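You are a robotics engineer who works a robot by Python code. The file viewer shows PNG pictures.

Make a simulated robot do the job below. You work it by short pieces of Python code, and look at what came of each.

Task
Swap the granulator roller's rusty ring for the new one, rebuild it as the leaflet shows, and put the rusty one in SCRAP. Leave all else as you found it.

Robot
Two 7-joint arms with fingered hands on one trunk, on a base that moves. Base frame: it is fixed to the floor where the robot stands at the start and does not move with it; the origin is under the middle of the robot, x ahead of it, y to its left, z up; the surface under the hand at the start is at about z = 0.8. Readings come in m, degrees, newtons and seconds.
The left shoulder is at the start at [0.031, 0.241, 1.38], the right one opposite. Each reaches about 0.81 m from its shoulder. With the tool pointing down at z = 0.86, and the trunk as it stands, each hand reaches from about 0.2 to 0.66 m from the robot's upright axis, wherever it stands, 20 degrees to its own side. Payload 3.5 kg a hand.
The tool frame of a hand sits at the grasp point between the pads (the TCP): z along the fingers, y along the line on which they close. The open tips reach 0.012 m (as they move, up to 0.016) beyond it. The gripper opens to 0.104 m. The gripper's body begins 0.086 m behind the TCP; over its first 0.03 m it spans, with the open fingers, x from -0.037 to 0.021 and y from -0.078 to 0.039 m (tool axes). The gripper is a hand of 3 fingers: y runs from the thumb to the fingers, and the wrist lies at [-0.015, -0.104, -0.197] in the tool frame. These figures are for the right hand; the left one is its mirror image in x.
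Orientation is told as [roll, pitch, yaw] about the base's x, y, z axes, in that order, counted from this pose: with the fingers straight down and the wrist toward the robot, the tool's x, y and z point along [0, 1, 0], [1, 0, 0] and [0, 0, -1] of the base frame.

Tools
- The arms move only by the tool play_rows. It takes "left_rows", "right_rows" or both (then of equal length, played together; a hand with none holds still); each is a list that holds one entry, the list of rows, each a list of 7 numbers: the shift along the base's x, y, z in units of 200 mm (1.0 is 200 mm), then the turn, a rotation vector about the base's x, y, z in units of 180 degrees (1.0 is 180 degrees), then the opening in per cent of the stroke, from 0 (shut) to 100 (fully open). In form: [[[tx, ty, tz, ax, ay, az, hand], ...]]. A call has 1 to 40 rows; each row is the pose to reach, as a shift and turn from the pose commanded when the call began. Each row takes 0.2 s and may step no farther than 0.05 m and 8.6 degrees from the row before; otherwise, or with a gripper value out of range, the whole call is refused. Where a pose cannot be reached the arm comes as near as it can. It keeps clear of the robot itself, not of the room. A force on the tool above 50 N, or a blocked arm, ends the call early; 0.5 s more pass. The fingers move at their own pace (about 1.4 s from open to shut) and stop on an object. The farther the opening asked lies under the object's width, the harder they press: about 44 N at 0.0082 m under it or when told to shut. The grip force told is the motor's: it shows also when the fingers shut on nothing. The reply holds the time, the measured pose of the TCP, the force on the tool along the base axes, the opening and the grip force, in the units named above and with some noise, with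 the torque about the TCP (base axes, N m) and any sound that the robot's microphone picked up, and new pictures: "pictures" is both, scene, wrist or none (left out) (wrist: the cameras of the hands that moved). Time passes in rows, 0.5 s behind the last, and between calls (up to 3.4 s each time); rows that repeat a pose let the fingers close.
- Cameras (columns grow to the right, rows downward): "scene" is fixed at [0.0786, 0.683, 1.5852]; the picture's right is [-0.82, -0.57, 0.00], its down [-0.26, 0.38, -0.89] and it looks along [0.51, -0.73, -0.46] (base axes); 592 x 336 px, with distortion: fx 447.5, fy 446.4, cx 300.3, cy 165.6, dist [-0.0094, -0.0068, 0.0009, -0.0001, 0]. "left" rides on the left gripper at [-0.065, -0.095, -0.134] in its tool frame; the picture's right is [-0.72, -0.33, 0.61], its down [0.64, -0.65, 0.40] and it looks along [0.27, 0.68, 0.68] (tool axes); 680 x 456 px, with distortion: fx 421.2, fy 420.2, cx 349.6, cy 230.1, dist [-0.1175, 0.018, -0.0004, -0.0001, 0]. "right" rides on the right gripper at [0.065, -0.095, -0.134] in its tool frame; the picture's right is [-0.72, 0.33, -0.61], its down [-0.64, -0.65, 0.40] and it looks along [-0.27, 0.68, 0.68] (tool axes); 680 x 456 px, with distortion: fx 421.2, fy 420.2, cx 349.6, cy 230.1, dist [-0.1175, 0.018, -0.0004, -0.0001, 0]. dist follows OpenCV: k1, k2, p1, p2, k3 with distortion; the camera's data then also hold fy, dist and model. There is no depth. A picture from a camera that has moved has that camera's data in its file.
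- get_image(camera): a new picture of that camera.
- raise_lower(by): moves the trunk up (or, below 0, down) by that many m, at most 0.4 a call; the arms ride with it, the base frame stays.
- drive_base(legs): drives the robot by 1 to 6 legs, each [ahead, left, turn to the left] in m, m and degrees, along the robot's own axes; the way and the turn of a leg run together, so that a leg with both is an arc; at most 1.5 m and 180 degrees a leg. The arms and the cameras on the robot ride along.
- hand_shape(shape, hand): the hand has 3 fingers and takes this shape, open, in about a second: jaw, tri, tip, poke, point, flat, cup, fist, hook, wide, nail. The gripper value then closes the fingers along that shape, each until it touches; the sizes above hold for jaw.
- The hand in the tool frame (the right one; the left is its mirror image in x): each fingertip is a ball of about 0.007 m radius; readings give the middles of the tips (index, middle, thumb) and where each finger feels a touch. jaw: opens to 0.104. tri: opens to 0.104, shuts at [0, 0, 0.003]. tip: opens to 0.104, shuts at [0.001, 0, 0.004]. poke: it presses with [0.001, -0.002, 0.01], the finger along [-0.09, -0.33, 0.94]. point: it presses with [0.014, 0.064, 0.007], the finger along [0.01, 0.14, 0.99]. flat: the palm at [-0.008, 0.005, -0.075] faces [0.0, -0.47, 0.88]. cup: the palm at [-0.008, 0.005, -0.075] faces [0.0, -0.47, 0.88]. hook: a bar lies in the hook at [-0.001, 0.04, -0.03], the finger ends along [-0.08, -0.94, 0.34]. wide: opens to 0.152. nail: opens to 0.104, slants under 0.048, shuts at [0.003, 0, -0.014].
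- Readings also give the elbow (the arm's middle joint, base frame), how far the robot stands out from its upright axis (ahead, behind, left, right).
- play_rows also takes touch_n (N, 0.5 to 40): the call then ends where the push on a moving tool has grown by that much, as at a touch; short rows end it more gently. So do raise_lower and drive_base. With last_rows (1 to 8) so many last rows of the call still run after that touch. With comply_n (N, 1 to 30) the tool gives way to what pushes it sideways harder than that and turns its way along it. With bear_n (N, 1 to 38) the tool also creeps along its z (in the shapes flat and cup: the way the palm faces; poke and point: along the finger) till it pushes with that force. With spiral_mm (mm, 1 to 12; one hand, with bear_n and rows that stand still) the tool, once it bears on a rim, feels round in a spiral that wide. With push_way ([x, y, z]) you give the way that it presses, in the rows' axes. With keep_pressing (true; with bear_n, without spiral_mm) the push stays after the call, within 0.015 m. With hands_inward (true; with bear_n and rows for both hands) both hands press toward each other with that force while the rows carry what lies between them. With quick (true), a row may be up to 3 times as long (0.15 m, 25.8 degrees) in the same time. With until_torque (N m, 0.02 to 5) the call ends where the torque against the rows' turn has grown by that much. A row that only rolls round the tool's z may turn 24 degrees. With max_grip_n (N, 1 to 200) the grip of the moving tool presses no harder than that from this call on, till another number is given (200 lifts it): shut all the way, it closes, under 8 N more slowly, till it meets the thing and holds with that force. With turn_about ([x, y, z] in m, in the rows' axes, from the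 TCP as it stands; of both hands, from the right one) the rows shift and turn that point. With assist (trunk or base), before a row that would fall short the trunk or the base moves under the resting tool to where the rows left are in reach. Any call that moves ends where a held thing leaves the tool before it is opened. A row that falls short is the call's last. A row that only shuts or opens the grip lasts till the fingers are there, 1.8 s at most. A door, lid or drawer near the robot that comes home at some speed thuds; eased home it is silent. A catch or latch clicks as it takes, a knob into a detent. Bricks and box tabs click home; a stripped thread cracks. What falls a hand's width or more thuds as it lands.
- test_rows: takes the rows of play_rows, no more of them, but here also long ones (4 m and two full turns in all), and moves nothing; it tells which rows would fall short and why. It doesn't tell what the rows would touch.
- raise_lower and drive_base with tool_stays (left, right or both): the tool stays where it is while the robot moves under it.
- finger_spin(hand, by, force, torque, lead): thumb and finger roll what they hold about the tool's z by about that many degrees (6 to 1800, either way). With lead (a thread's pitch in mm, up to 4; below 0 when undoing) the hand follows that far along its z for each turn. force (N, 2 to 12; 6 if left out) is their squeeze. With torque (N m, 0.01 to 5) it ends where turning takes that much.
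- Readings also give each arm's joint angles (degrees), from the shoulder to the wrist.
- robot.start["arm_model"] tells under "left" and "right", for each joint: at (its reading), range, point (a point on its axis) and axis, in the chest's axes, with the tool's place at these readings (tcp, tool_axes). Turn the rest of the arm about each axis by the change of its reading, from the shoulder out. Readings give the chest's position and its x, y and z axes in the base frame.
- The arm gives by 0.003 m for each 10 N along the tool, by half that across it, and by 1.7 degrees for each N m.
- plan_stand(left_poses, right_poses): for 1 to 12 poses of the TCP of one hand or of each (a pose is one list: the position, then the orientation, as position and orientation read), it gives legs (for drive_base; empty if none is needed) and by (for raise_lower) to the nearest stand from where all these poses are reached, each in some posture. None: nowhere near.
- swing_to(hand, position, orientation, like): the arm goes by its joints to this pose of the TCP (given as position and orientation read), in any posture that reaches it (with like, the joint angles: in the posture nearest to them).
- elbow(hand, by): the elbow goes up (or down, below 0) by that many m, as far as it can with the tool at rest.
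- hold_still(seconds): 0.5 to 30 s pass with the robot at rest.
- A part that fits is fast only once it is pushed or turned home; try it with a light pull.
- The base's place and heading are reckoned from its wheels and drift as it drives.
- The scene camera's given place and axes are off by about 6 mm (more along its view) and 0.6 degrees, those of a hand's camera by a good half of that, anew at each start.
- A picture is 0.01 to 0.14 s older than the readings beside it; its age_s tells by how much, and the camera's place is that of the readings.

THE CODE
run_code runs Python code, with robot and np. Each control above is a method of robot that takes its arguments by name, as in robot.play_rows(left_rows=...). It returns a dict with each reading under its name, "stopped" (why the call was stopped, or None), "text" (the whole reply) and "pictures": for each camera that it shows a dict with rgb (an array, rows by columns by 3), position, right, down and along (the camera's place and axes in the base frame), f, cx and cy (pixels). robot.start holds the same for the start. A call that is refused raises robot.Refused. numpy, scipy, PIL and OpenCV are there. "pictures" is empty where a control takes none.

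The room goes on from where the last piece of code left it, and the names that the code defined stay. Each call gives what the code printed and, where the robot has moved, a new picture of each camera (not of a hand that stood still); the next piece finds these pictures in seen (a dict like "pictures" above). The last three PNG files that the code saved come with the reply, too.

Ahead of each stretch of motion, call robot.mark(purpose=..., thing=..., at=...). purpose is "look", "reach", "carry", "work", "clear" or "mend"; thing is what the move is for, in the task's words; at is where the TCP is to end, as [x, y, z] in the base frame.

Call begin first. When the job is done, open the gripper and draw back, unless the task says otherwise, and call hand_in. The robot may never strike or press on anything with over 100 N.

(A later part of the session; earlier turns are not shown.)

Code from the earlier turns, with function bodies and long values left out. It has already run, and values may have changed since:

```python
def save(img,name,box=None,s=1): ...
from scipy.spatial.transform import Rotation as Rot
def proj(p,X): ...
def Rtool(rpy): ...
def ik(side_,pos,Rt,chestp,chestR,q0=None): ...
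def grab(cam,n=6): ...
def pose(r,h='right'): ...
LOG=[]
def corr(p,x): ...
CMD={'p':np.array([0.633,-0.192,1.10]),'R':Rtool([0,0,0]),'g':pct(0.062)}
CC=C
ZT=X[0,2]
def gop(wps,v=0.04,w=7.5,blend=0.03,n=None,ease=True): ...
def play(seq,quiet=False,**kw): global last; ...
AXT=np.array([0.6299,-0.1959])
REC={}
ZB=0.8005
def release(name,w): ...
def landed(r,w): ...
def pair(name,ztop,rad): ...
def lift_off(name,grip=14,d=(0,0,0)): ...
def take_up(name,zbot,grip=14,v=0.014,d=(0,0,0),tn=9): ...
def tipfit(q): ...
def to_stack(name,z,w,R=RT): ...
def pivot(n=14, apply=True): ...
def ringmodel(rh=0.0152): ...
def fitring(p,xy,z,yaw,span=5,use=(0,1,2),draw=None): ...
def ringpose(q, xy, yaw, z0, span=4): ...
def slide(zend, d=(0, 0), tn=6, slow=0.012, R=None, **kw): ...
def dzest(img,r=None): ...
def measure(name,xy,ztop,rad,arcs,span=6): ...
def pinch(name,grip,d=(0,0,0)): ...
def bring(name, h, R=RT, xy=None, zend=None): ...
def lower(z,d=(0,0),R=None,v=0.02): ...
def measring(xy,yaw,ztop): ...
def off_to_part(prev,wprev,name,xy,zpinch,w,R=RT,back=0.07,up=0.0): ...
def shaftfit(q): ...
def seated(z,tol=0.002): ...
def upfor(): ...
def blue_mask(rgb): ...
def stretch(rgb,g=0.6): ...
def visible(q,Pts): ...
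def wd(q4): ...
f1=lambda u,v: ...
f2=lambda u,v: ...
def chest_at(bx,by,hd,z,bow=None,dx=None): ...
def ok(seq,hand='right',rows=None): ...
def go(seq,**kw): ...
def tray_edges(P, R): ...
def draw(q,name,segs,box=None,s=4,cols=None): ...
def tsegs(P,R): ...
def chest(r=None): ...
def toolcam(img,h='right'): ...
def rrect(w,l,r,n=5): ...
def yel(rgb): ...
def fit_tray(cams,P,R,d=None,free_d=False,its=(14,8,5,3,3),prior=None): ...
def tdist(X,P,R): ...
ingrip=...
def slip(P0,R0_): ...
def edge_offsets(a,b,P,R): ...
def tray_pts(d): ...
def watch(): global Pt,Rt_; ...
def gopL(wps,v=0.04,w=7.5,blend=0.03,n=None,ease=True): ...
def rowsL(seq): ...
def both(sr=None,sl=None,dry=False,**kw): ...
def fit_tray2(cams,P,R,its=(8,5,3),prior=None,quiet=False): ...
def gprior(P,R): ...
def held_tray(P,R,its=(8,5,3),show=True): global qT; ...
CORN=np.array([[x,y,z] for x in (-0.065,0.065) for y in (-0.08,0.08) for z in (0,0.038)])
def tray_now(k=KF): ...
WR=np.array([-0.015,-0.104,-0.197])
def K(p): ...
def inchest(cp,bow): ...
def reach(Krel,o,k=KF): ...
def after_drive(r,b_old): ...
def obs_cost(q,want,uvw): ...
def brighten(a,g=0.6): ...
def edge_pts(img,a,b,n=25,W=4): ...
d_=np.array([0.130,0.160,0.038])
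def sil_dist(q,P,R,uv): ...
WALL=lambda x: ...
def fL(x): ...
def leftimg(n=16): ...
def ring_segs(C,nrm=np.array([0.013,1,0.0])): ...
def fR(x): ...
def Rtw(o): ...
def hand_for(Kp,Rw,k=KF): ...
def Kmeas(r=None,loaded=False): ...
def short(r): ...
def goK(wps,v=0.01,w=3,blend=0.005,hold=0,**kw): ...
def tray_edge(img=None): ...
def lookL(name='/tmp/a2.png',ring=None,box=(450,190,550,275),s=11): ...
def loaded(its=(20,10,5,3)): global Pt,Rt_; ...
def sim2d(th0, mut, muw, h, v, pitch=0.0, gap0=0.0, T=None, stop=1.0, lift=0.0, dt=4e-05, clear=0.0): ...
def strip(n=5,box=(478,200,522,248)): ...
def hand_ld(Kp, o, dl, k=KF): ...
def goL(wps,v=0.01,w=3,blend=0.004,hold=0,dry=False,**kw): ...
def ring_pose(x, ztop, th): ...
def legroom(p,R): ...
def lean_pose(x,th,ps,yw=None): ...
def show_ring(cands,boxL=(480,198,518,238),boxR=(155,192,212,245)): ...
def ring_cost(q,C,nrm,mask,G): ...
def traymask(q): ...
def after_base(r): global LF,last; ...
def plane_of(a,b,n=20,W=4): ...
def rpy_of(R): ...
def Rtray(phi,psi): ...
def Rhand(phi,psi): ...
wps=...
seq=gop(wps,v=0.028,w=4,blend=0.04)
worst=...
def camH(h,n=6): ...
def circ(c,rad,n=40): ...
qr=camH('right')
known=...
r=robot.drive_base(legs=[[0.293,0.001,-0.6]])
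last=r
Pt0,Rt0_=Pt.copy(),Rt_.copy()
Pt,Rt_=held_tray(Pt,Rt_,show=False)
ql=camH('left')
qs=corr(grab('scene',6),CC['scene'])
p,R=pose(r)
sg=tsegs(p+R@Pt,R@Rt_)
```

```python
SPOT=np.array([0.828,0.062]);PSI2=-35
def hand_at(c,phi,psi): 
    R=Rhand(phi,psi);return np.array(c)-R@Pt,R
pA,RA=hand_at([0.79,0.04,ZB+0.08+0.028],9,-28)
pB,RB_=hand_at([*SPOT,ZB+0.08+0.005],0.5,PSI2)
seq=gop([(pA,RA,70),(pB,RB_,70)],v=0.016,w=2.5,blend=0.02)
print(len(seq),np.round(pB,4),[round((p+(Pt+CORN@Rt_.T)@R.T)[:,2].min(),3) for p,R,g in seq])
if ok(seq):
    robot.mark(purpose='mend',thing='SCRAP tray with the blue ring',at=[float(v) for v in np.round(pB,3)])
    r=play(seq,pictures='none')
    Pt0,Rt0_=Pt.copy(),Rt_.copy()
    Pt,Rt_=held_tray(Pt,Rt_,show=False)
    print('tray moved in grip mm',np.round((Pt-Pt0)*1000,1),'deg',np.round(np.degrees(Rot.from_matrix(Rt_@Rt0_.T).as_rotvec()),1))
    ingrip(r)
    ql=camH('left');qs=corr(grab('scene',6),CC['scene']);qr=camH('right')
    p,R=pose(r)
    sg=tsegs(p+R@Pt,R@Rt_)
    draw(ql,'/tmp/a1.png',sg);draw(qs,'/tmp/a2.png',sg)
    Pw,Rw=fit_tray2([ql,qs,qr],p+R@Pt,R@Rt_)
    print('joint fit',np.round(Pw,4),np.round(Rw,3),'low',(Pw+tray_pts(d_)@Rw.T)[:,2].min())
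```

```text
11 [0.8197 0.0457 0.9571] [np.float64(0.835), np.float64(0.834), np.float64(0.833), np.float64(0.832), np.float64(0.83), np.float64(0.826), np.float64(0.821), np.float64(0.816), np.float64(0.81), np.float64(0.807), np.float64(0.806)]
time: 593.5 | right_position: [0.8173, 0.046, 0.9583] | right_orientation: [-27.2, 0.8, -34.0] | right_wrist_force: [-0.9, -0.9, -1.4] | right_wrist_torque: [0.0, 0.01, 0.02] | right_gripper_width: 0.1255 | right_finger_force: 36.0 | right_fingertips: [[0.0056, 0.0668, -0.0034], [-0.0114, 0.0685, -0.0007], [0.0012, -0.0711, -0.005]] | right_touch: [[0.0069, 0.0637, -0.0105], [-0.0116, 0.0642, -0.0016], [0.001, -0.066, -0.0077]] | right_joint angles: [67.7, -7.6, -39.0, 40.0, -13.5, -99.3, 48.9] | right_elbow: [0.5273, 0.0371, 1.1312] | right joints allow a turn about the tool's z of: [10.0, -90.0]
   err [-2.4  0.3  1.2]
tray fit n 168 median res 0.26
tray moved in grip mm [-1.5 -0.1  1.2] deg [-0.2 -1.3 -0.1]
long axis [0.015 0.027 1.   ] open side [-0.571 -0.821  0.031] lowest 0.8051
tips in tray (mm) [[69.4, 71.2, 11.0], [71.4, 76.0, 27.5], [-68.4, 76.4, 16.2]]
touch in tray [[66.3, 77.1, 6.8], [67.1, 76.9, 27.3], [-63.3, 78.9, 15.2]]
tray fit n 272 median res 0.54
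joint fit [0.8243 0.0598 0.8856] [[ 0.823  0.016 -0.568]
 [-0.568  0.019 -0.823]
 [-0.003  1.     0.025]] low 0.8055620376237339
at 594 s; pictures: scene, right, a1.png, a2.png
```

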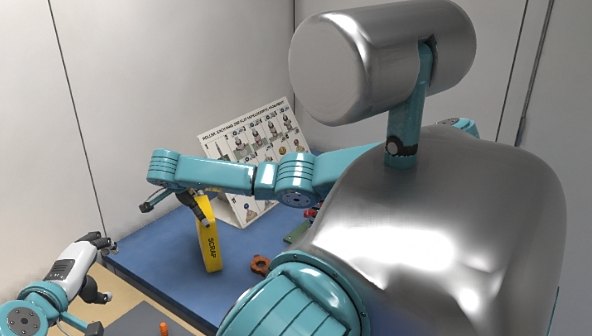

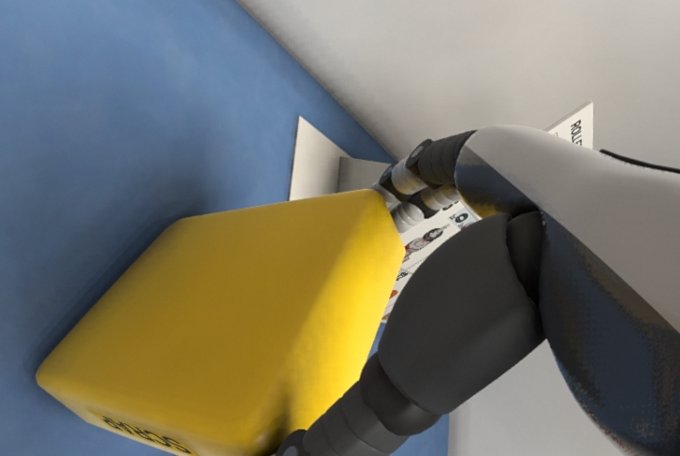

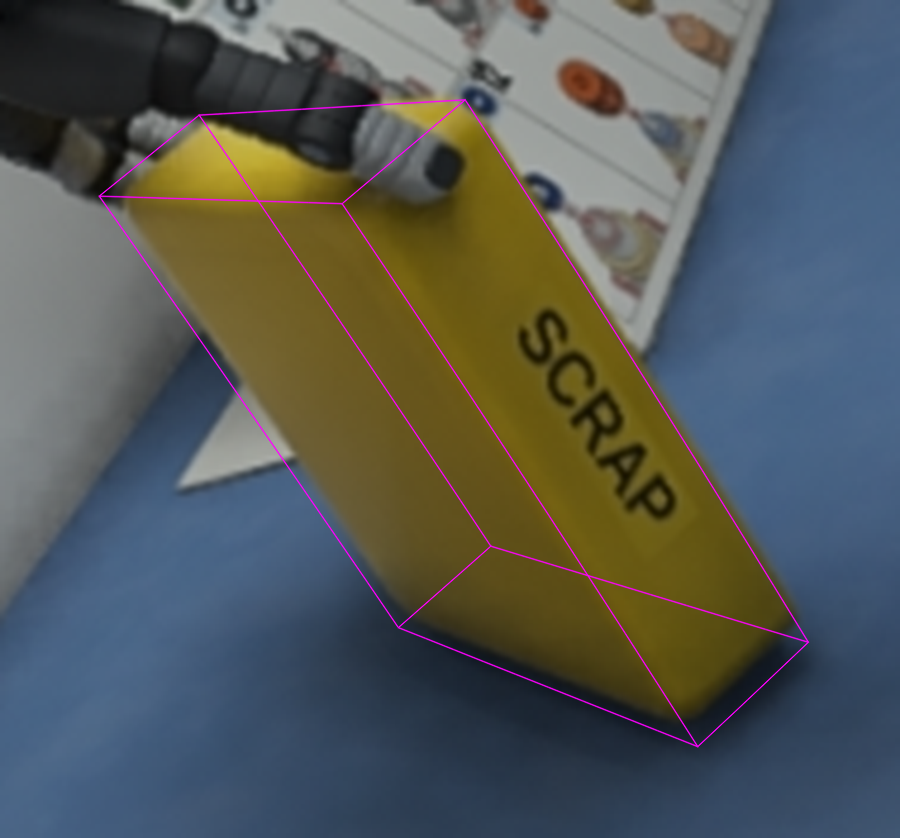

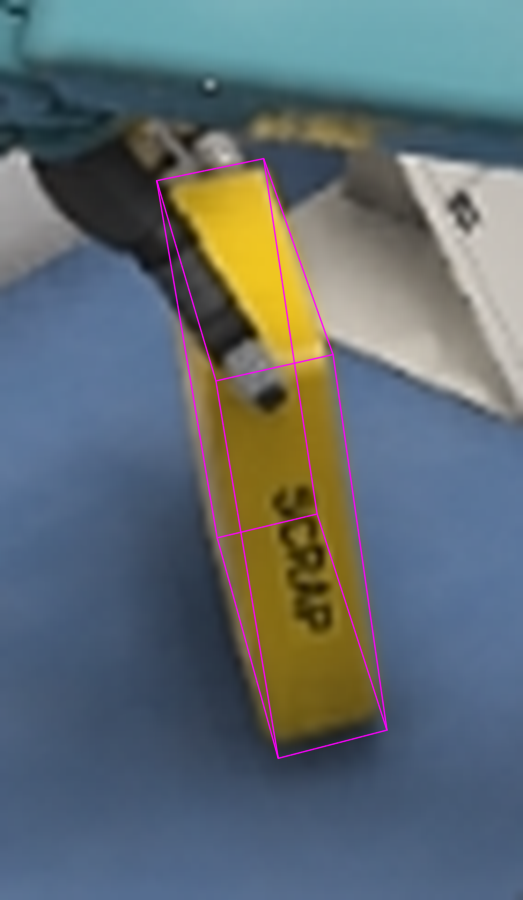

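```python
ax=Rw[:,0]
dR=Rot.from_rotvec(ax*np.radians(1.2)).as_matrix()
print('open side after',np.round(dR@Rw[:,2],3))
R1_=dR@CMD['R']
seq=gop([(CMD['p']+[0,0,-0.003],R1_,70),(CMD['p']+[0,0,-0.0085],R1_,70)],v=0.0015,w=1,blend=0.001,ease=False)
print(len(seq))
robot.mark(purpose='mend',thing='SCRAP tray with the blue ring',at=[0.82,0.046,0.951])
r=go(seq,touch_n=2.5,pictures='none')
print(r['stopped'])
ql=camH('left');qs=corr(grab('scene',6),CC['scene']);qr=camH('right')
p,R=pose(r)
Pw,Rw=fit_tray2([ql,qs,qr],p+R@Pt,R@Rt_)
print('joint fit',np.round(Pw,4),np.round(Rw,3),'low',(Pw+tray_pts(d_)@Rw.T)[:,2].min())
sg=tsegs(Pw,Rw);draw(ql,'/tmp/a1.png',sg)
```

```text
open side after [-0.568 -0.823  0.004]
6
time: 595.3 | right_position: [0.8177, 0.0452, 0.9517] | right_orientation: [-25.9, 0.6, -33.9] | right_wrist_force: [0.5, 0.4, 0.2] | right_wrist_torque: [0.01, 0.0, 0.06] | right_gripper_width: 0.1255 | right_finger_force: 36.2 | right_fingertips: [[0.0056, 0.0668, -0.0034], [-0.0114, 0.0685, -0.0007], [0.0002, -0.0713, -0.0051]] | right_touch: [[0.0064, 0.064, -0.0102], [-0.0108, 0.0648, -0.001], [0.0, -0.0659, -0.0085]] | right_joint angles: [68.9, -3.8, -49.3, 42.6, -2.2, -99.7, 53.9] | right_elbow: [0.5312, 0.0201, 1.1364] | right joints allow a turn about the tool's z of: [10.0, -90.0] | stopped in row 6 (right hand): the force on the tool changed by as much as was asked; the commanded pose now lies on the row's line, as far along as the tool got
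STOPPED at [0.8197 0.0457 0.9517] off line 0.0021
stopped in row 6 (right hand): the force on the tool changed by as much as was asked; the commanded pose now lies on the row's line, as far along as the tool got
tray fit n 272 median res 0.42
joint fit [0.8253 0.0605 0.8807] [[ 0.825  0.    -0.565]
 [-0.565  0.002 -0.825]
 [ 0.001  1.     0.002]] low 0.800618218845859
at 595 s; pictures: scene, right, a1.png
```

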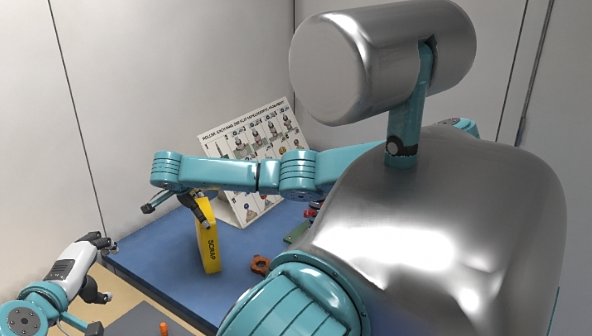

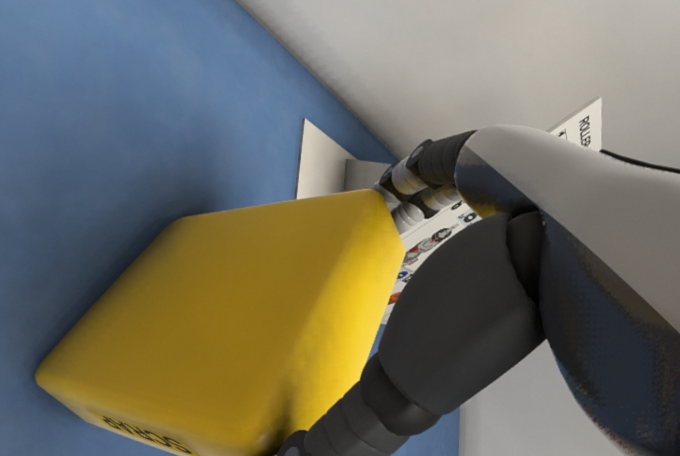

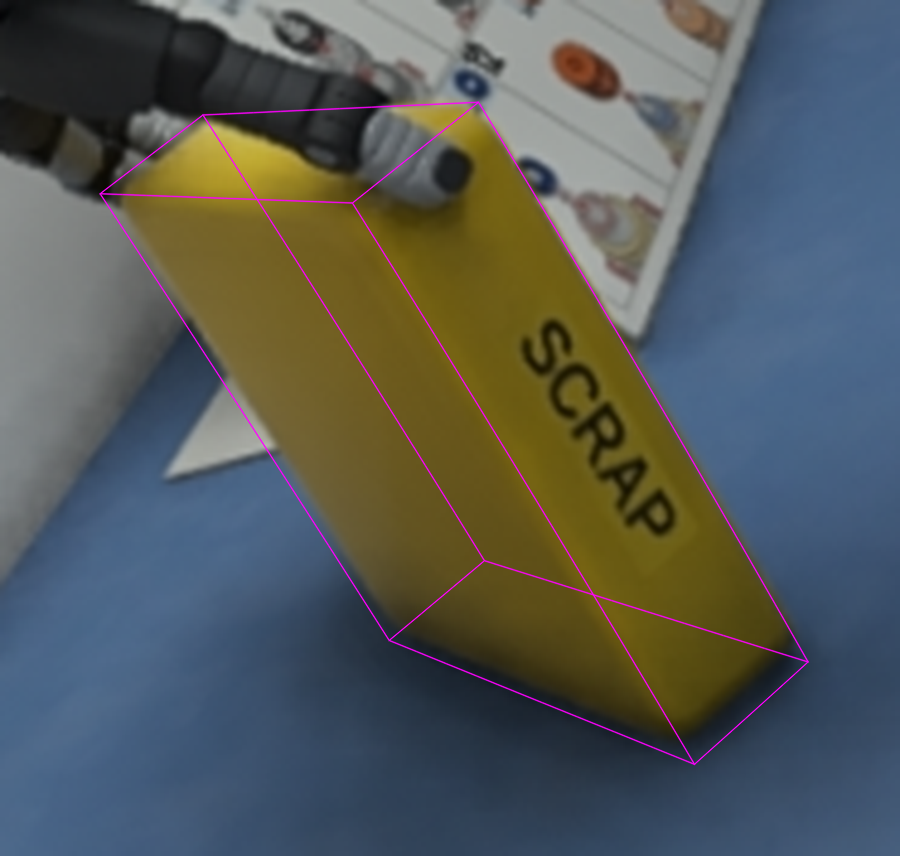

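```python
TS_P,TS_R=Pw.copy(),Rw.copy()
p0,R0_=CMD['p'].copy(),CMD['R']
seq=[(p0,R0_,100.0)]+[(p0+[0,0,dz],R0_,100.0) for dz in (0.004,0.012,0.022,0.030)]
seq[2]=(seq[2][0]+[-0.001,0,0],R0_,100.0);seq[3]=(seq[3][0]+[-0.004,0,0],R0_,100.0);seq[4]=(seq[4][0]+[-0.008,0,0],R0_,100.0)
robot.mark(purpose='mend',thing='SCRAP tray: let go to grip its wall',at=[0.812,0.046,0.982])
r=go(seq,pictures='none')
ql=camH('left');qs=corr(grab('scene',6),CC['scene']);qr=camH('right')
Pw,Rw=fit_tray2([ql,qs,qr],TS_P,TS_R)
print('joint fit',np.round(Pw,4),np.round(Rw,3),'low',(Pw+tray_pts(d_)@Rw.T)[:,2].min())
draw(ql,'/tmp/a1.png',tsegs(Pw,Rw))
for L in LOG:
    if 'right_position' in L and L['right_position'][0]>0.66 and L['right_position'][1]>-0.03 and 330<L['time']<480:
        print(L['time'],L['right_position'],L['right_orientation'],L['right_gripper_width'],L.get('right_shape'),L['right_joint angles'],L['robot x, y, heading'],L['chest position'][2])
```

```text
time: 597.7 | right_position: [0.8102, 0.0434, 0.9818] | right_orientation: [-25.9, 0.5, -33.9] | right_wrist_force: [-0.4, 0.2, -0.5] | right_wrist_torque: [-0.04, -0.03, 0.0] | right_gripper_width: 0.1519 | right_finger_force: 0.0 | right_fingertips: [[0.0066, 0.0819, -0.0138], [-0.0106, 0.083, -0.0135], [0.0014, -0.0844, -0.0155]] | right_joint angles: [69.9, -0.3, -51.6, 51.2, 1.4, -106.3, 53.5] | right_elbow: [0.5367, 0.0047, 1.1391] | right joints allow a turn about the tool's z of: [20.0, -90.0]
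   err [-1.5 -2.3  0.1]
tray fit n 295 median res 0.33
joint fit [0.8258 0.0611 0.8808] [[ 0.829 -0.002 -0.56 ]
 [-0.56  -0.004 -0.829]
 [-0.     1.    -0.004]] low 0.8006027079233349
415.4 [0.6813, -0.0008, 1.1399] [-0.2, -22.0, 0.1] 0.0405 jaw [-29.0, 130.4, 34.6, 141.2, 37.9, -60.0, 107.7] [0.2062, 0.2161, 0.3] 1.2548
416.8 [0.6812, -0.0022, 1.1407] [-0.2, -22.0, 0.0] 0.0405 jaw [-63.6, 116.4, 74.7, 141.2, 39.6, -75.7, 86.9] [0.2064, 0.2165, 0.3] 1.2546
421.8 [0.7307, 0.0201, 1.1744] [-0.1, -31.8, 0.1] 0.0407 jaw [84.4, 55.8, -70.2, 134.8, 26.6, -83.8, 74.6] [0.2064, 0.2165, 0.3] 1.2567
424.4 [0.8738, 0.0082, 0.859] [-0.1, 0.3, 0.1] 0.0348 jaw [69.6, 24.1, -79.8, 54.0, 46.4, -45.8, 43.0] [0.2064, 0.2165, 0.3] 1.2554
426.5 [0.8738, 0.0051, 0.8237] [-0.1, 0.2, 0.0] 0.0198 jaw [67.6, 21.0, -81.9, 46.9, 47.1, -40.1, 42.0] [0.2064, 0.2166, 0.3] 1.255
428.0 [0.8739, 0.0052, 0.8237] [-0.2, 0.2, 0.0] 0.0022 jaw [67.6, 21.0, -81.9, 46.9, 47.0, -40.1, 42.0] [0.2064, 0.2166, 0.3] 1.255
429.5 [0.872, 0.0046, 0.8347] [-0.1, 0.2, 0.1] 0.0008 jaw [68.2, 22.3, -81.6, 49.4, 46.8, -41.6, 42.5] [0.2064, 0.2165, 0.3] 1.255
431.6 [0.8388, 0.0409, 0.9008] [-0.2, -7.8, -0.1] 0.0 jaw [68.5, 32.5, -81.0, 80.7, 28.6, -55.0, 64.4] [0.2064, 0.2165, 0.3] 1.2552
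436.4 [0.7803, 0.0689, 0.906] [90.0, 0.2, -45.1] 0.0 jaw [5.5, -2.3, -2.0, 82.9, -41.5, 8.5, 129.1] [0.2064, 0.2166, 0.3] 1.2547
438.7 [0.7703, 0.0771, 0.8785] [92.0, 0.2, -45.0] 0.0 jaw [5.5, -4.1, -1.1, 75.7, -24.5, 16.5, 111.1] [0.2064, 0.2165, 0.3] 1.2551
442.3 [0.7486, 0.0495, 0.8898] [92.0, 0.3, -45.0] 0.023 jaw [0.7, 2.0, -3.5, 83.5, -17.9, 13.4, 110.7] [0.2064, 0.2166, 0.3] 1.2563
447.0 [0.832, 0.0597, 0.9867] [-20.0, -0.1, -35.2] 0.0982 jaw [73.6, 0.2, -57.4, 49.1, 10.5, -102.3, 60.8] [0.2064, 0.2166, 0.3] 1.2563
447.9 [0.8321, 0.0597, 0.9869] [-20.0, -0.1, -35.3] 0.1507 wide [73.7, 0.2, -57.4, 49.1, 10.5, -102.3, 60.8] [0.2064, 0.2166, 0.3] 1.2563
451.0 [0.8225, 0.0503, 0.945] [-20.0, 0.0, -34.2] 0.1474 wide [69.1, 3.4, -60.2, 53.1, 11.3, -99.8, 63.5] [0.2064, 0.2165, 0.3] 1.2562
453.3 [0.8245, 0.0497, 0.9477] [-20.0, -0.3, -34.2] 0.1318 wide [69.2, 3.4, -60.3, 53.2, 11.1, -99.8, 63.6] [0.2064, 0.2166, 0.3] 1.2562
455.4 [0.8214, 0.0493, 0.9581] [-20.0, 0.1, -34.2] 0.1292 wide [69.7, 4.0, -59.7, 55.2, 11.5, -101.8, 62.9] [0.2064, 0.2166, 0.3] 1.2562
463.4 [0.8214, 0.0493, 0.958] [-20.0, 0.1, -34.2] 0.1282 wide [69.7, 4.0, -59.7, 55.2, 11.5, -101.8, 62.9] [0.2064, 0.2166, 0.3] 1.2562
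475.4 [0.8214, 0.0493, 0.958] [-20.0, 0.1, -34.2] 0.1277 wide [69.7, 4.0, -59.7, 55.2, 11.5, -101.8, 62.9] [0.2064, 0.2166, 0.3] 1.2562
at 598 s; pictures: scene, right, a1.png
```

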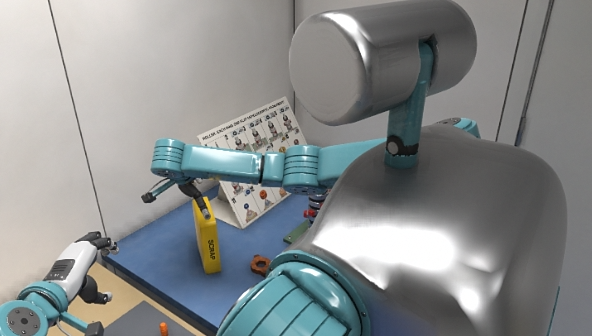

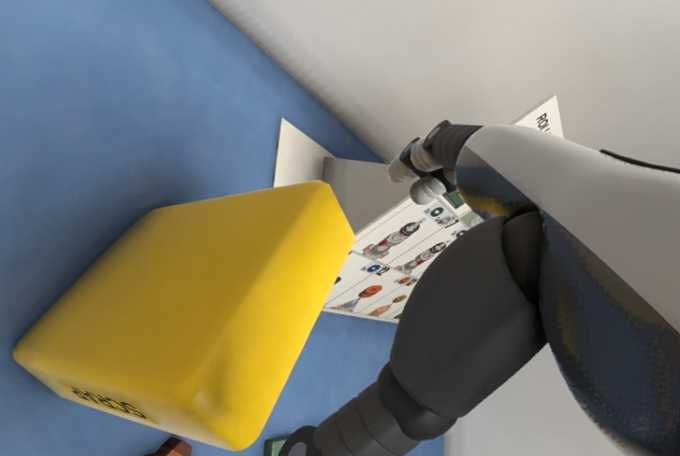

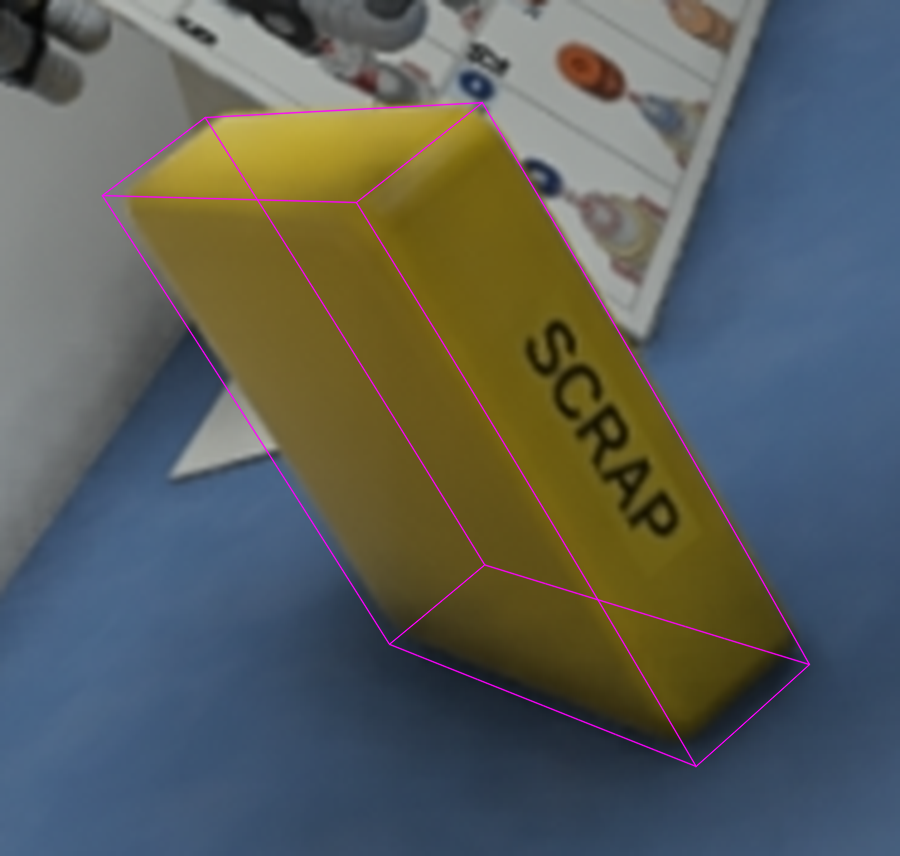

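```python
TS_P,TS_R=Pw.copy(),Rw.copy()
yawT=np.degrees(np.arctan2(TS_R[1,0],TS_R[0,0]));print('yaw',yawT,'TCP in tray',np.round((CMD['p']-TS_P)@TS_R,4))
W=lambda x,y,z: TS_P+TS_R@np.array([x,y,z])
def handpts(w):
    h=w/2+0.007;o=[]
    for x in (-0.018,0.013):
        for y in (h+0.008,h-0.007):
            for z in (0.012,-0.03): o.append([x,y,z])
    for x in (-0.008,0.008):
        for y in (-h-0.008,-h+0.007):
            for z in (0.012,-0.03): o.append([x,y,z])
    for x in (-0.037,0.024):
        for y in (-0.09,-0.03,0.03,0.075):
            for z in (-0.05,-0.086,-0.13): o.append([x,y,z])
    o+=[[0.09,-0.095,-0.134],[0.065,-0.095,-0.11]]
    return np.array(o)
def boxdist(X,P,R):
    Y=(X-P)@R-[0,0,0.019];d=np.abs(Y)-[0.065,0.08,0.019]
    return np.linalg.norm(np.maximum(d,0),axis=1)+np.minimum(d.max(1),0)
gw=lambda w: w/0.152*100
wps=[(W(-0.012,0.113,0.045),Rtool([5,0,yawT]),gw(0.12)),(W(-0.04,0.085,0.075),Rtool([42,0,yawT]),gw(0.06)),(W(-0.0633,0.012,0.07),Rtool([80,0,yawT]),gw(0.03))]
seq=gop(wps,v=0.02,w=7,blend=0.03)
print(len(seq),[int(1000*boxdist(p+handpts(g*0.00152)@R.T,TS_P,TS_R).min()) for p,R,g in seq])
cp,cR=chest();q=np.array(last['right_joint angles'])
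for p,R,g in seq[::3]+[seq[-1]]:
    q,e,el=ik('right',p,R,cp,cR,q);print(np.round(q),round(e,1),np.round(el,2),np.round(p+R@WR,3))
print(ok(seq))
```

```text
yaw -34.02428182610997 TCP in tray [-0.0031  0.101   0.0202]
18 [7, 7, 11, 14, 16, 17, 16, 14, 13, 13, 14, 16, 17, 17, 17, 17, 17, 17]
[  74.    4.  -64.   53.   16. -105.   61.] 0.0 [ 0.54 -0.02  1.16] [0.764 0.158 1.169]
[ 77.  23. -74.  81.  34. -99.  82.] 0.0 [ 0.53 -0.11  1.17] [0.715 0.098 1.187]
[ 73.  39. -75. 101.  35. -84.  99.] 0.0 [ 0.49 -0.19  1.16] [0.66  0.035 1.173]
[ 49.  47. -56. 112.  22. -68. 105.] 0.0 [ 0.42 -0.23  1.1 ] [ 0.606 -0.019  1.126]
[ 19.  42. -32. 112.   9. -44. 104.] 0.0 [ 0.34 -0.21  1.03] [ 0.566 -0.054  1.048]
[  3.  23. -13.  99.  28. -14.  73.] 0.0 [ 0.27 -0.13  0.97] [ 0.543 -0.066  0.947]
[  3.  25. -19.  92.  51.  -0.  56.] 0.0 [ 0.28 -0.14  0.97] [ 0.538 -0.066  0.912]
True
at 598 s; pictures: scene
```

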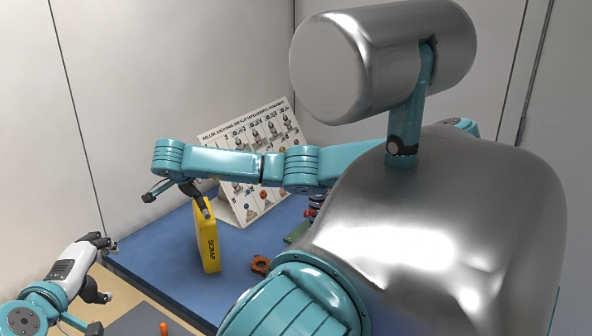

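```python
robot.mark(purpose='mend',thing='SCRAP tray: grip its wall',at=[float(v) for v in np.round(seq[-1][0],3)])
r=play(seq,pictures='none')
ql=camH('left');qs=corr(grab('scene',6),CC['scene']);qr=camH('right')
save(brighten(qr['rgb']),'/tmp/a2.png',s=1.5)
Pw,Rw=fit_tray2([ql,qs,qr],TS_P,TS_R)
print('joint fit',np.round(Pw,4),np.round(Rw,3),'low',(Pw+tray_pts(d_)@Rw.T)[:,2].min())
draw(qr,'/tmp/a1.png',tsegs(Pw,Rw))
```

```text
time: 601.8 | right_position: [0.732, 0.0375, 0.8913] | right_orientation: [79.9, 0.1, -34.0] | right_wrist_force: [0.0, 0.1, -0.9] | right_wrist_torque: [-0.01, -0.01, 0.02] | right_gripper_width: 0.0279 | right_finger_force: 0.0 | right_fingertips: [[0.0057, 0.0184, 0.0037], [-0.0112, 0.0202, 0.0023], [-0.0002, -0.0176, 0.0022]] | right_joint angles: [3.0, 25.2, -18.6, 92.9, 25.1, -0.8, 81.9] | right_elbow: [0.2738, -0.1447, 0.9713] | right joints allow a turn about the tool's z of: [190.0, -90.0]
   err [-2.2 -0.9 -1.2]
tray fit n 232 median res 0.41
joint fit [0.8259 0.0598 0.8792] [[ 0.83   0.013 -0.558]
 [-0.558  0.01  -0.83 ]
 [-0.005  1.     0.016]] low 0.7989246988737071
at 602 s; pictures: scene, right, a2.png, a1.png
```

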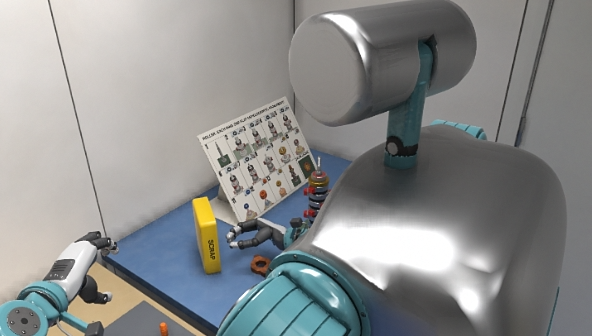

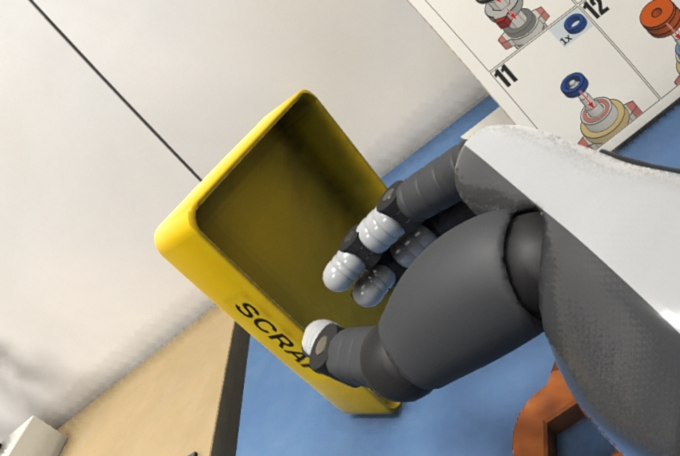

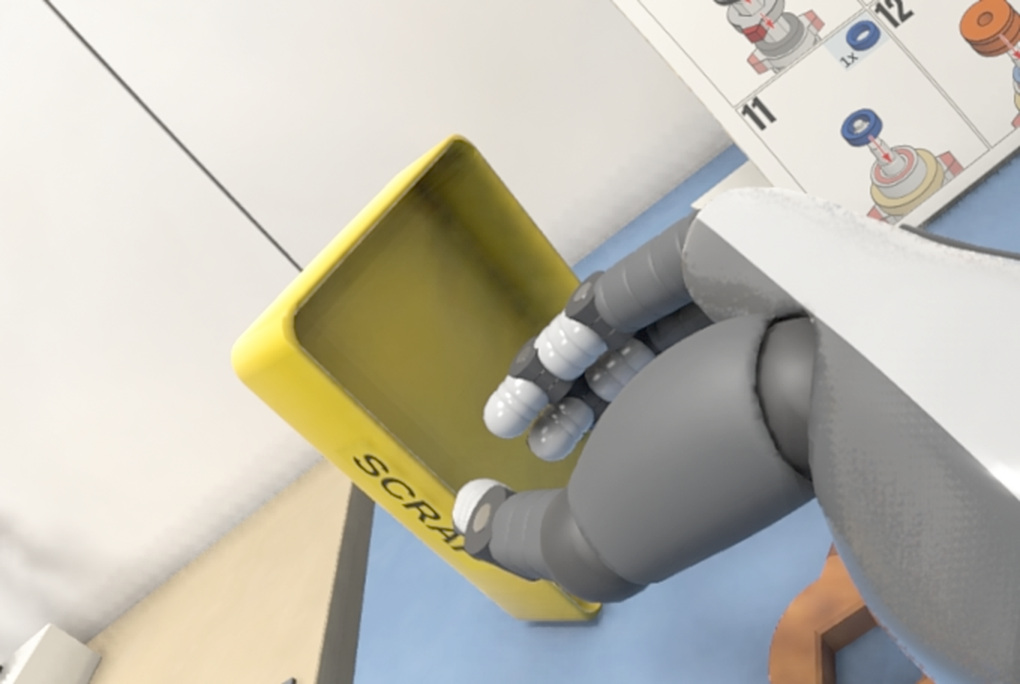

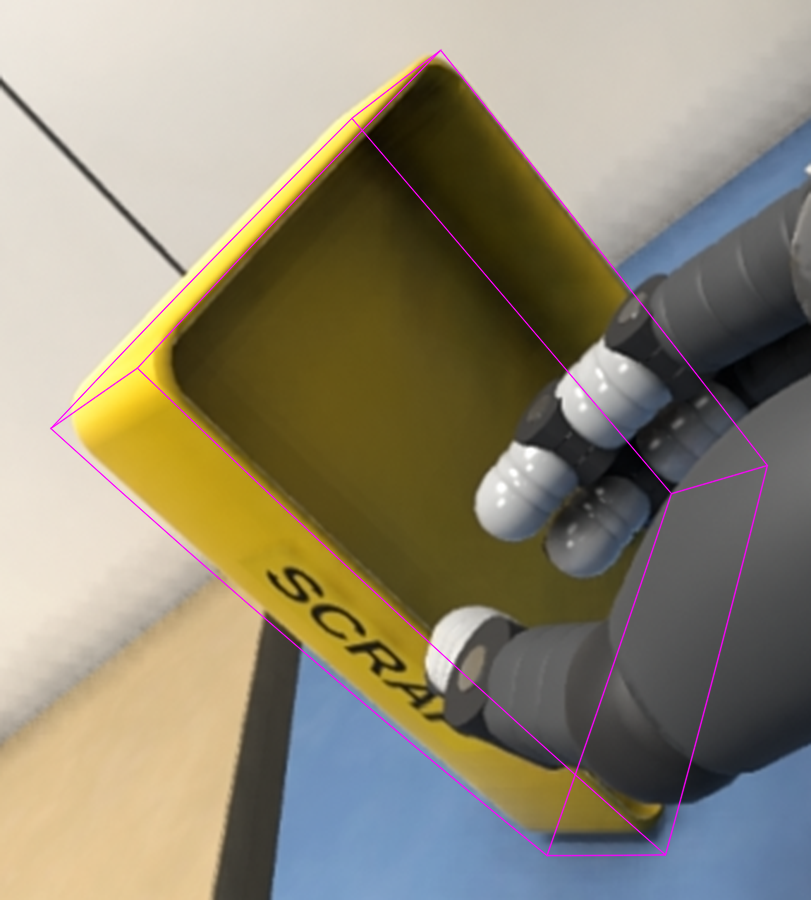

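```python
Rp=CMD['R']
pin=W(-0.0628,0.0,0.022)
seq=gop([(W(-0.0628,0.004,0.045),Rp,gw(0.026)),(pin,Rp,gw(0.022))],v=0.012,w=3,blend=0.01)
robot.mark(purpose='mend',thing='SCRAP tray: grip its wall',at=[float(v) for v in np.round(pin,3)])
seq+=[(pin,Rp,0.0)]
r=go(seq,max_grip_n=44,pictures='none')
ql=camH('left');qs=corr(grab('scene',6),CC['scene']);qr=camH('right')
Pw,Rw=fit_tray2([ql,qs,qr],TS_P,TS_R)
print('joint fit',np.round(Pw,4),np.round(Rw,3),'low',(Pw+tray_pts(d_)@Rw.T)[:,2].min())
p,R=pose(r);print('tips in tray',np.round((p+np.array(r['right_fingertips'])@R.T-Pw)@Rw*1000,1))
draw(ql,'/tmp/a1.png',tsegs(Pw,Rw))
```

```text
time: 604.8 | right_position: [0.7596, 0.0783, 0.8801] | right_orientation: [79.7, 0.2, -34.1] | right_wrist_force: [-0.1, -0.2, -0.3] | right_wrist_torque: [0.01, 0.02, -0.04] | right_gripper_width: 0.0001 | right_finger_force: 43.9 | right_fingertips: [[0.0063, 0.0048, 0.0037], [-0.0098, 0.0046, 0.0038], [0.0012, -0.0068, 0.0031]] | right_touch: [[0.0059, 0.0009, 0.0041], [-0.0095, 0.0013, 0.0043], [0.0007, -0.0023, 0.0033]] | right_joint angles: [8.9, 17.7, -20.6, 85.2, 22.7, -1.0, 79.0] | right_elbow: [0.3034, -0.1025, 0.9626] | right joints allow a turn about the tool's z of: [170.0, -70.0]
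   err [-1.9  0.3 -0.6]
tray fit n 253 median res 0.42
joint fit [0.8231 0.0625 0.8806] [[ 0.828  0.016 -0.56 ]
 [-0.56   0.011 -0.828]
 [-0.007  1.     0.019]] low 0.8002441970564754
tips in tray [[-56.6   4.3  17.8]
 [-56.8 -11.6  20.2]
 [-68.2  -0.6  19.2]]
at 605 s; pictures: scene, right, a1.png
```

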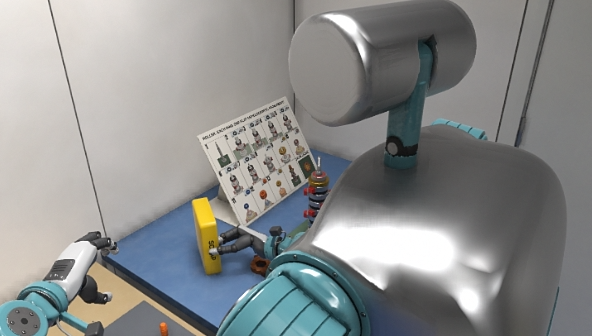

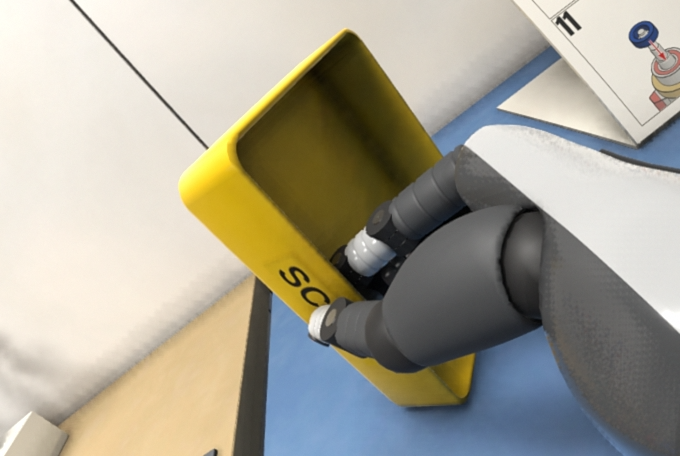

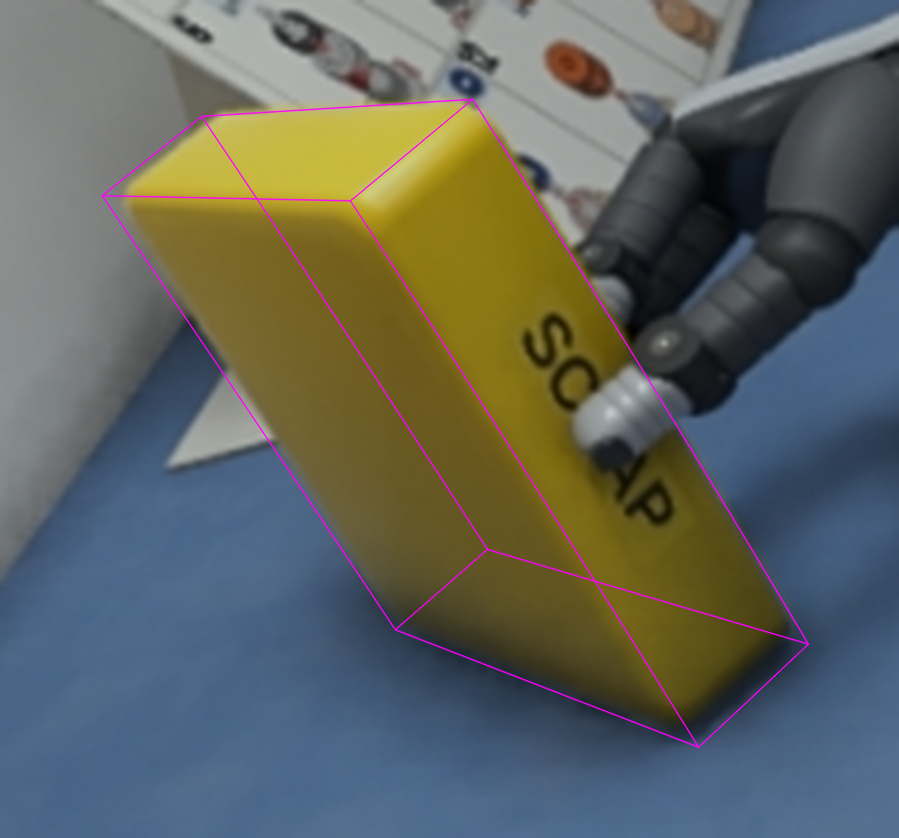

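```python
p,R=pose(last);Pt2=R.T@(Pw-p);Rt2=R.T@Rw
print(np.round(Pt2,4),np.round(Rt2,3))
wps=[(CMD['p']+[0,0,0.012],Rtool([76,0,-34]),0),(np.array([0.785,0.072,0.903]),Rtool([45,-4,-26]),0),(np.array([0.82,0.045,0.895]),Rtool([10,-9,-12]),0),(np.array([0.84,0.025,0.878]),Rtool([-9,-11,-3]),0)]
seq=gop(wps,v=0.012,w=4.5,blend=0.015)
def sagged(s): 
    D=Rot.from_rotvec(Rt2[:,1]*np.radians(s)).as_matrix();return D@Pt2,D@Rt2
for s in (0,18):
    P_,R_s=sagged(s)
    print(s,len(seq),[round(float((p+(P_+CORN@R_s.T)@R.T)[:,2].min()),3) for p,R,g in seq], 'ymin',min((p+(P_+CORN@R_s.T)@R.T)[:,1].min() for p,R,g in seq))
if ok(seq):
    robot.mark(purpose='mend',thing='SCRAP tray back to its place',at=[0.84,0.025,0.878])
    r=play(seq,pictures='none')
    ql=camH('left');qs=corr(grab('scene',6),CC['scene']);qr=camH('right')
    p,R=pose(r);P_,R_s=sagged(9)
    Pw,Rw=fit_tray2([ql,qs,qr],p+R@P_,R@R_s,its=(20,12,8,5,3))
    print('joint fit',np.round(Pw,4),np.round(Rw,3),'low',(Pw+tray_pts(d_)@Rw.T)[:,2].min())
    draw(ql,'/tmp/a1.png',tsegs(Pw,Rw));draw(qs,'/tmp/a2.png',tsegs(Pw,Rw))
```

```text
[0.0047 0.0614 0.022 ] [[-0.003  0.987 -0.161]
 [ 1.     0.003  0.001]
 [ 0.001 -0.161 -0.987]]
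0 23 [0.804, 0.81, 0.812, 0.813, 0.815, 0.817, 0.819, 0.821, 0.824, 0.826, 0.828, 0.831, 0.833, 0.836, 0.839, 0.842, 0.845, 0.847, 0.85, 0.851, 0.853, 0.854, 0.855] ymin -0.06126098520418744
18 23 [0.803, 0.806, 0.807, 0.807, 0.808, 0.808, 0.809, 0.81, 0.811, 0.812, 0.814, 0.816, 0.818, 0.821, 0.823, 0.826, 0.828, 0.831, 0.833, 0.836, 0.838, 0.839, 0.84] ymin -0.0605700588985028
time: 609.7 | right_position: [0.8375, 0.0267, 0.8793] | right_orientation: [-9.3, -11.0, -3.0] | right_wrist_force: [-0.1, 0.7, -2.5] | right_wrist_torque: [0.07, 0.14, 0.01] | right_gripper_width: 0.0001 | right_finger_force: 44.0 | right_fingertips: [[0.0061, 0.0059, 0.0056], [-0.011, 0.0061, 0.0036], [0.0007, -0.0052, 0.0023]] | right_touch: [[0.0067, 0.0028, 0.0034], [-0.0119, 0.0021, 0.0036], [0.0006, -0.0015, 0.0025]] | right_joint angles: [46.4, 19.3, -46.4, 76.9, 1.5, -65.5, 44.4] | right_elbow: [0.4659, -0.0984, 1.0436] | right joints allow a turn about the tool's z of: [70.0, -90.0]
   err [-2.5  1.7  1.3]
tray fit n 218 median res 0.33
joint fit [0.9015 0.0156 0.8495] [[ 0.984  0.152  0.088]
 [-0.149  0.988 -0.04 ]
 [-0.093  0.026  0.995]] low 0.8419246087693505
at 610 s; pictures: scene, right, a1.png, a2.png
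```

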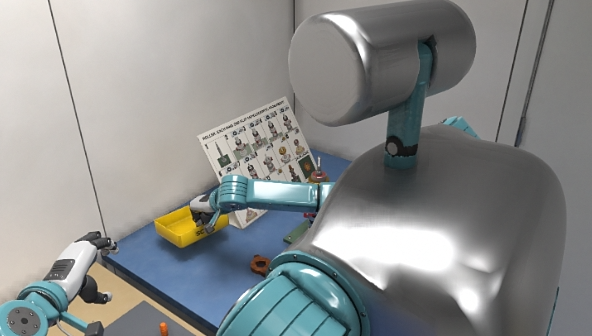

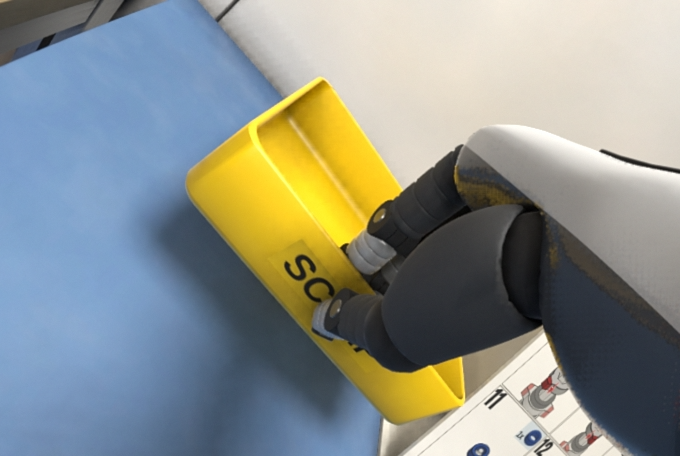

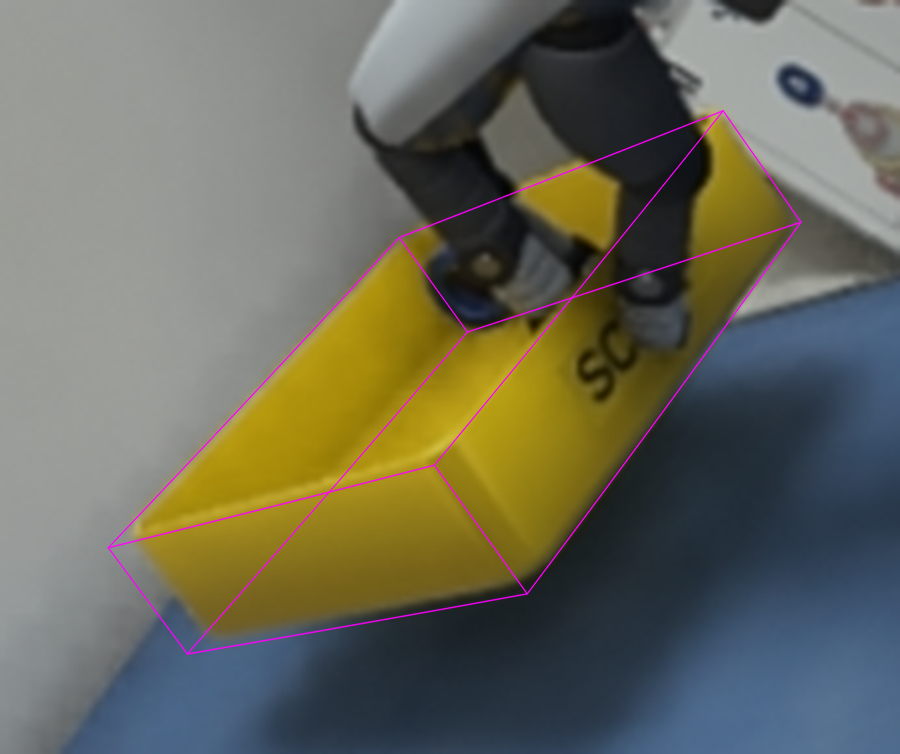

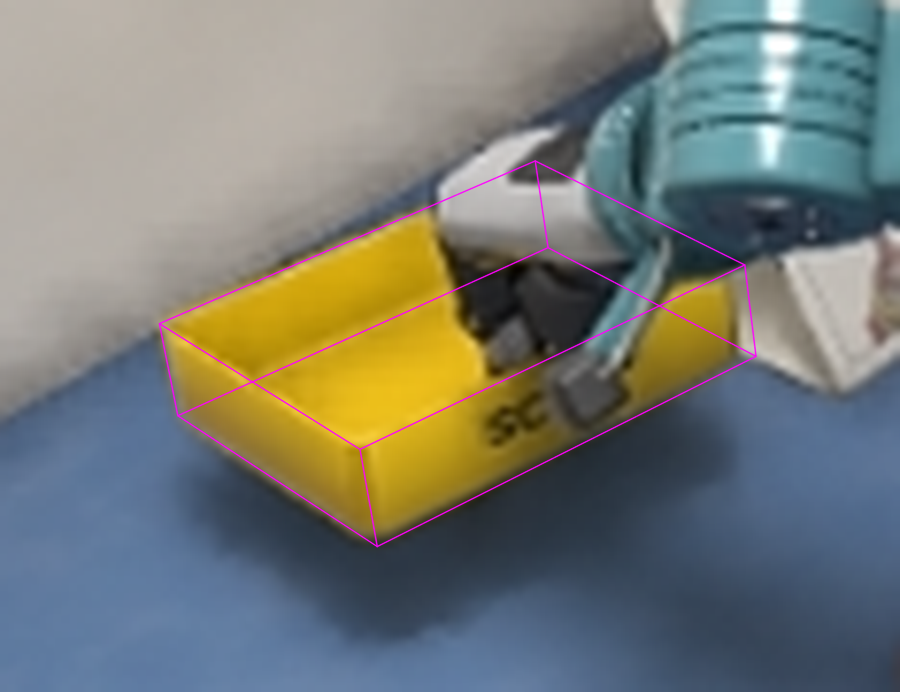

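```python
ql=camH('left',16);qr=camH('right',12)
c=Pw+Rw@np.array([0.047,-0.0715,0.018]);u=proj(ql,c)[0];print(u)
save(brighten(ql['rgb']),'/tmp/a1.png',box=(int(u[0])-35,int(u[1])-35,int(u[0])+35,int(u[1])+35),s=12)
save(qr['rgb'],'/tmp/a2.png',box=(440,370,600,456),s=6)
import os
print(sorted(os.listdir('/tmp'))[:100])
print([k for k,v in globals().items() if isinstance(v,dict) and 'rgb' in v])
print(type(REC), (REC.keys() if isinstance(REC,dict) else len(REC)))
```

```text
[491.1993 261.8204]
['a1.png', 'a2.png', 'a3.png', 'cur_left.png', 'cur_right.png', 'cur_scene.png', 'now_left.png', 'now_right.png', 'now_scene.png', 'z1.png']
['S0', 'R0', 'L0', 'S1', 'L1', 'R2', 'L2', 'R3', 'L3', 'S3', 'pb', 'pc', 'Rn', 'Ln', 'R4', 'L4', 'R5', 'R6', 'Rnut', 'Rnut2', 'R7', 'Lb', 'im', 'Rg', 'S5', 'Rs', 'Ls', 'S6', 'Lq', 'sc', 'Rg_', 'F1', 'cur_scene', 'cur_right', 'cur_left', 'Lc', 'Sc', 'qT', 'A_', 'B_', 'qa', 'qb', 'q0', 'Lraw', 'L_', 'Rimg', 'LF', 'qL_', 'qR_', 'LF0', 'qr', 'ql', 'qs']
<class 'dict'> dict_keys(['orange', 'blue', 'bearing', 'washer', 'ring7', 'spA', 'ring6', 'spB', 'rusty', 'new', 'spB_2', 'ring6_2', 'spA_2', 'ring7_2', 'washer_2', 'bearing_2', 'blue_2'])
at 610 s; pictures: a1.png, a2.png
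```

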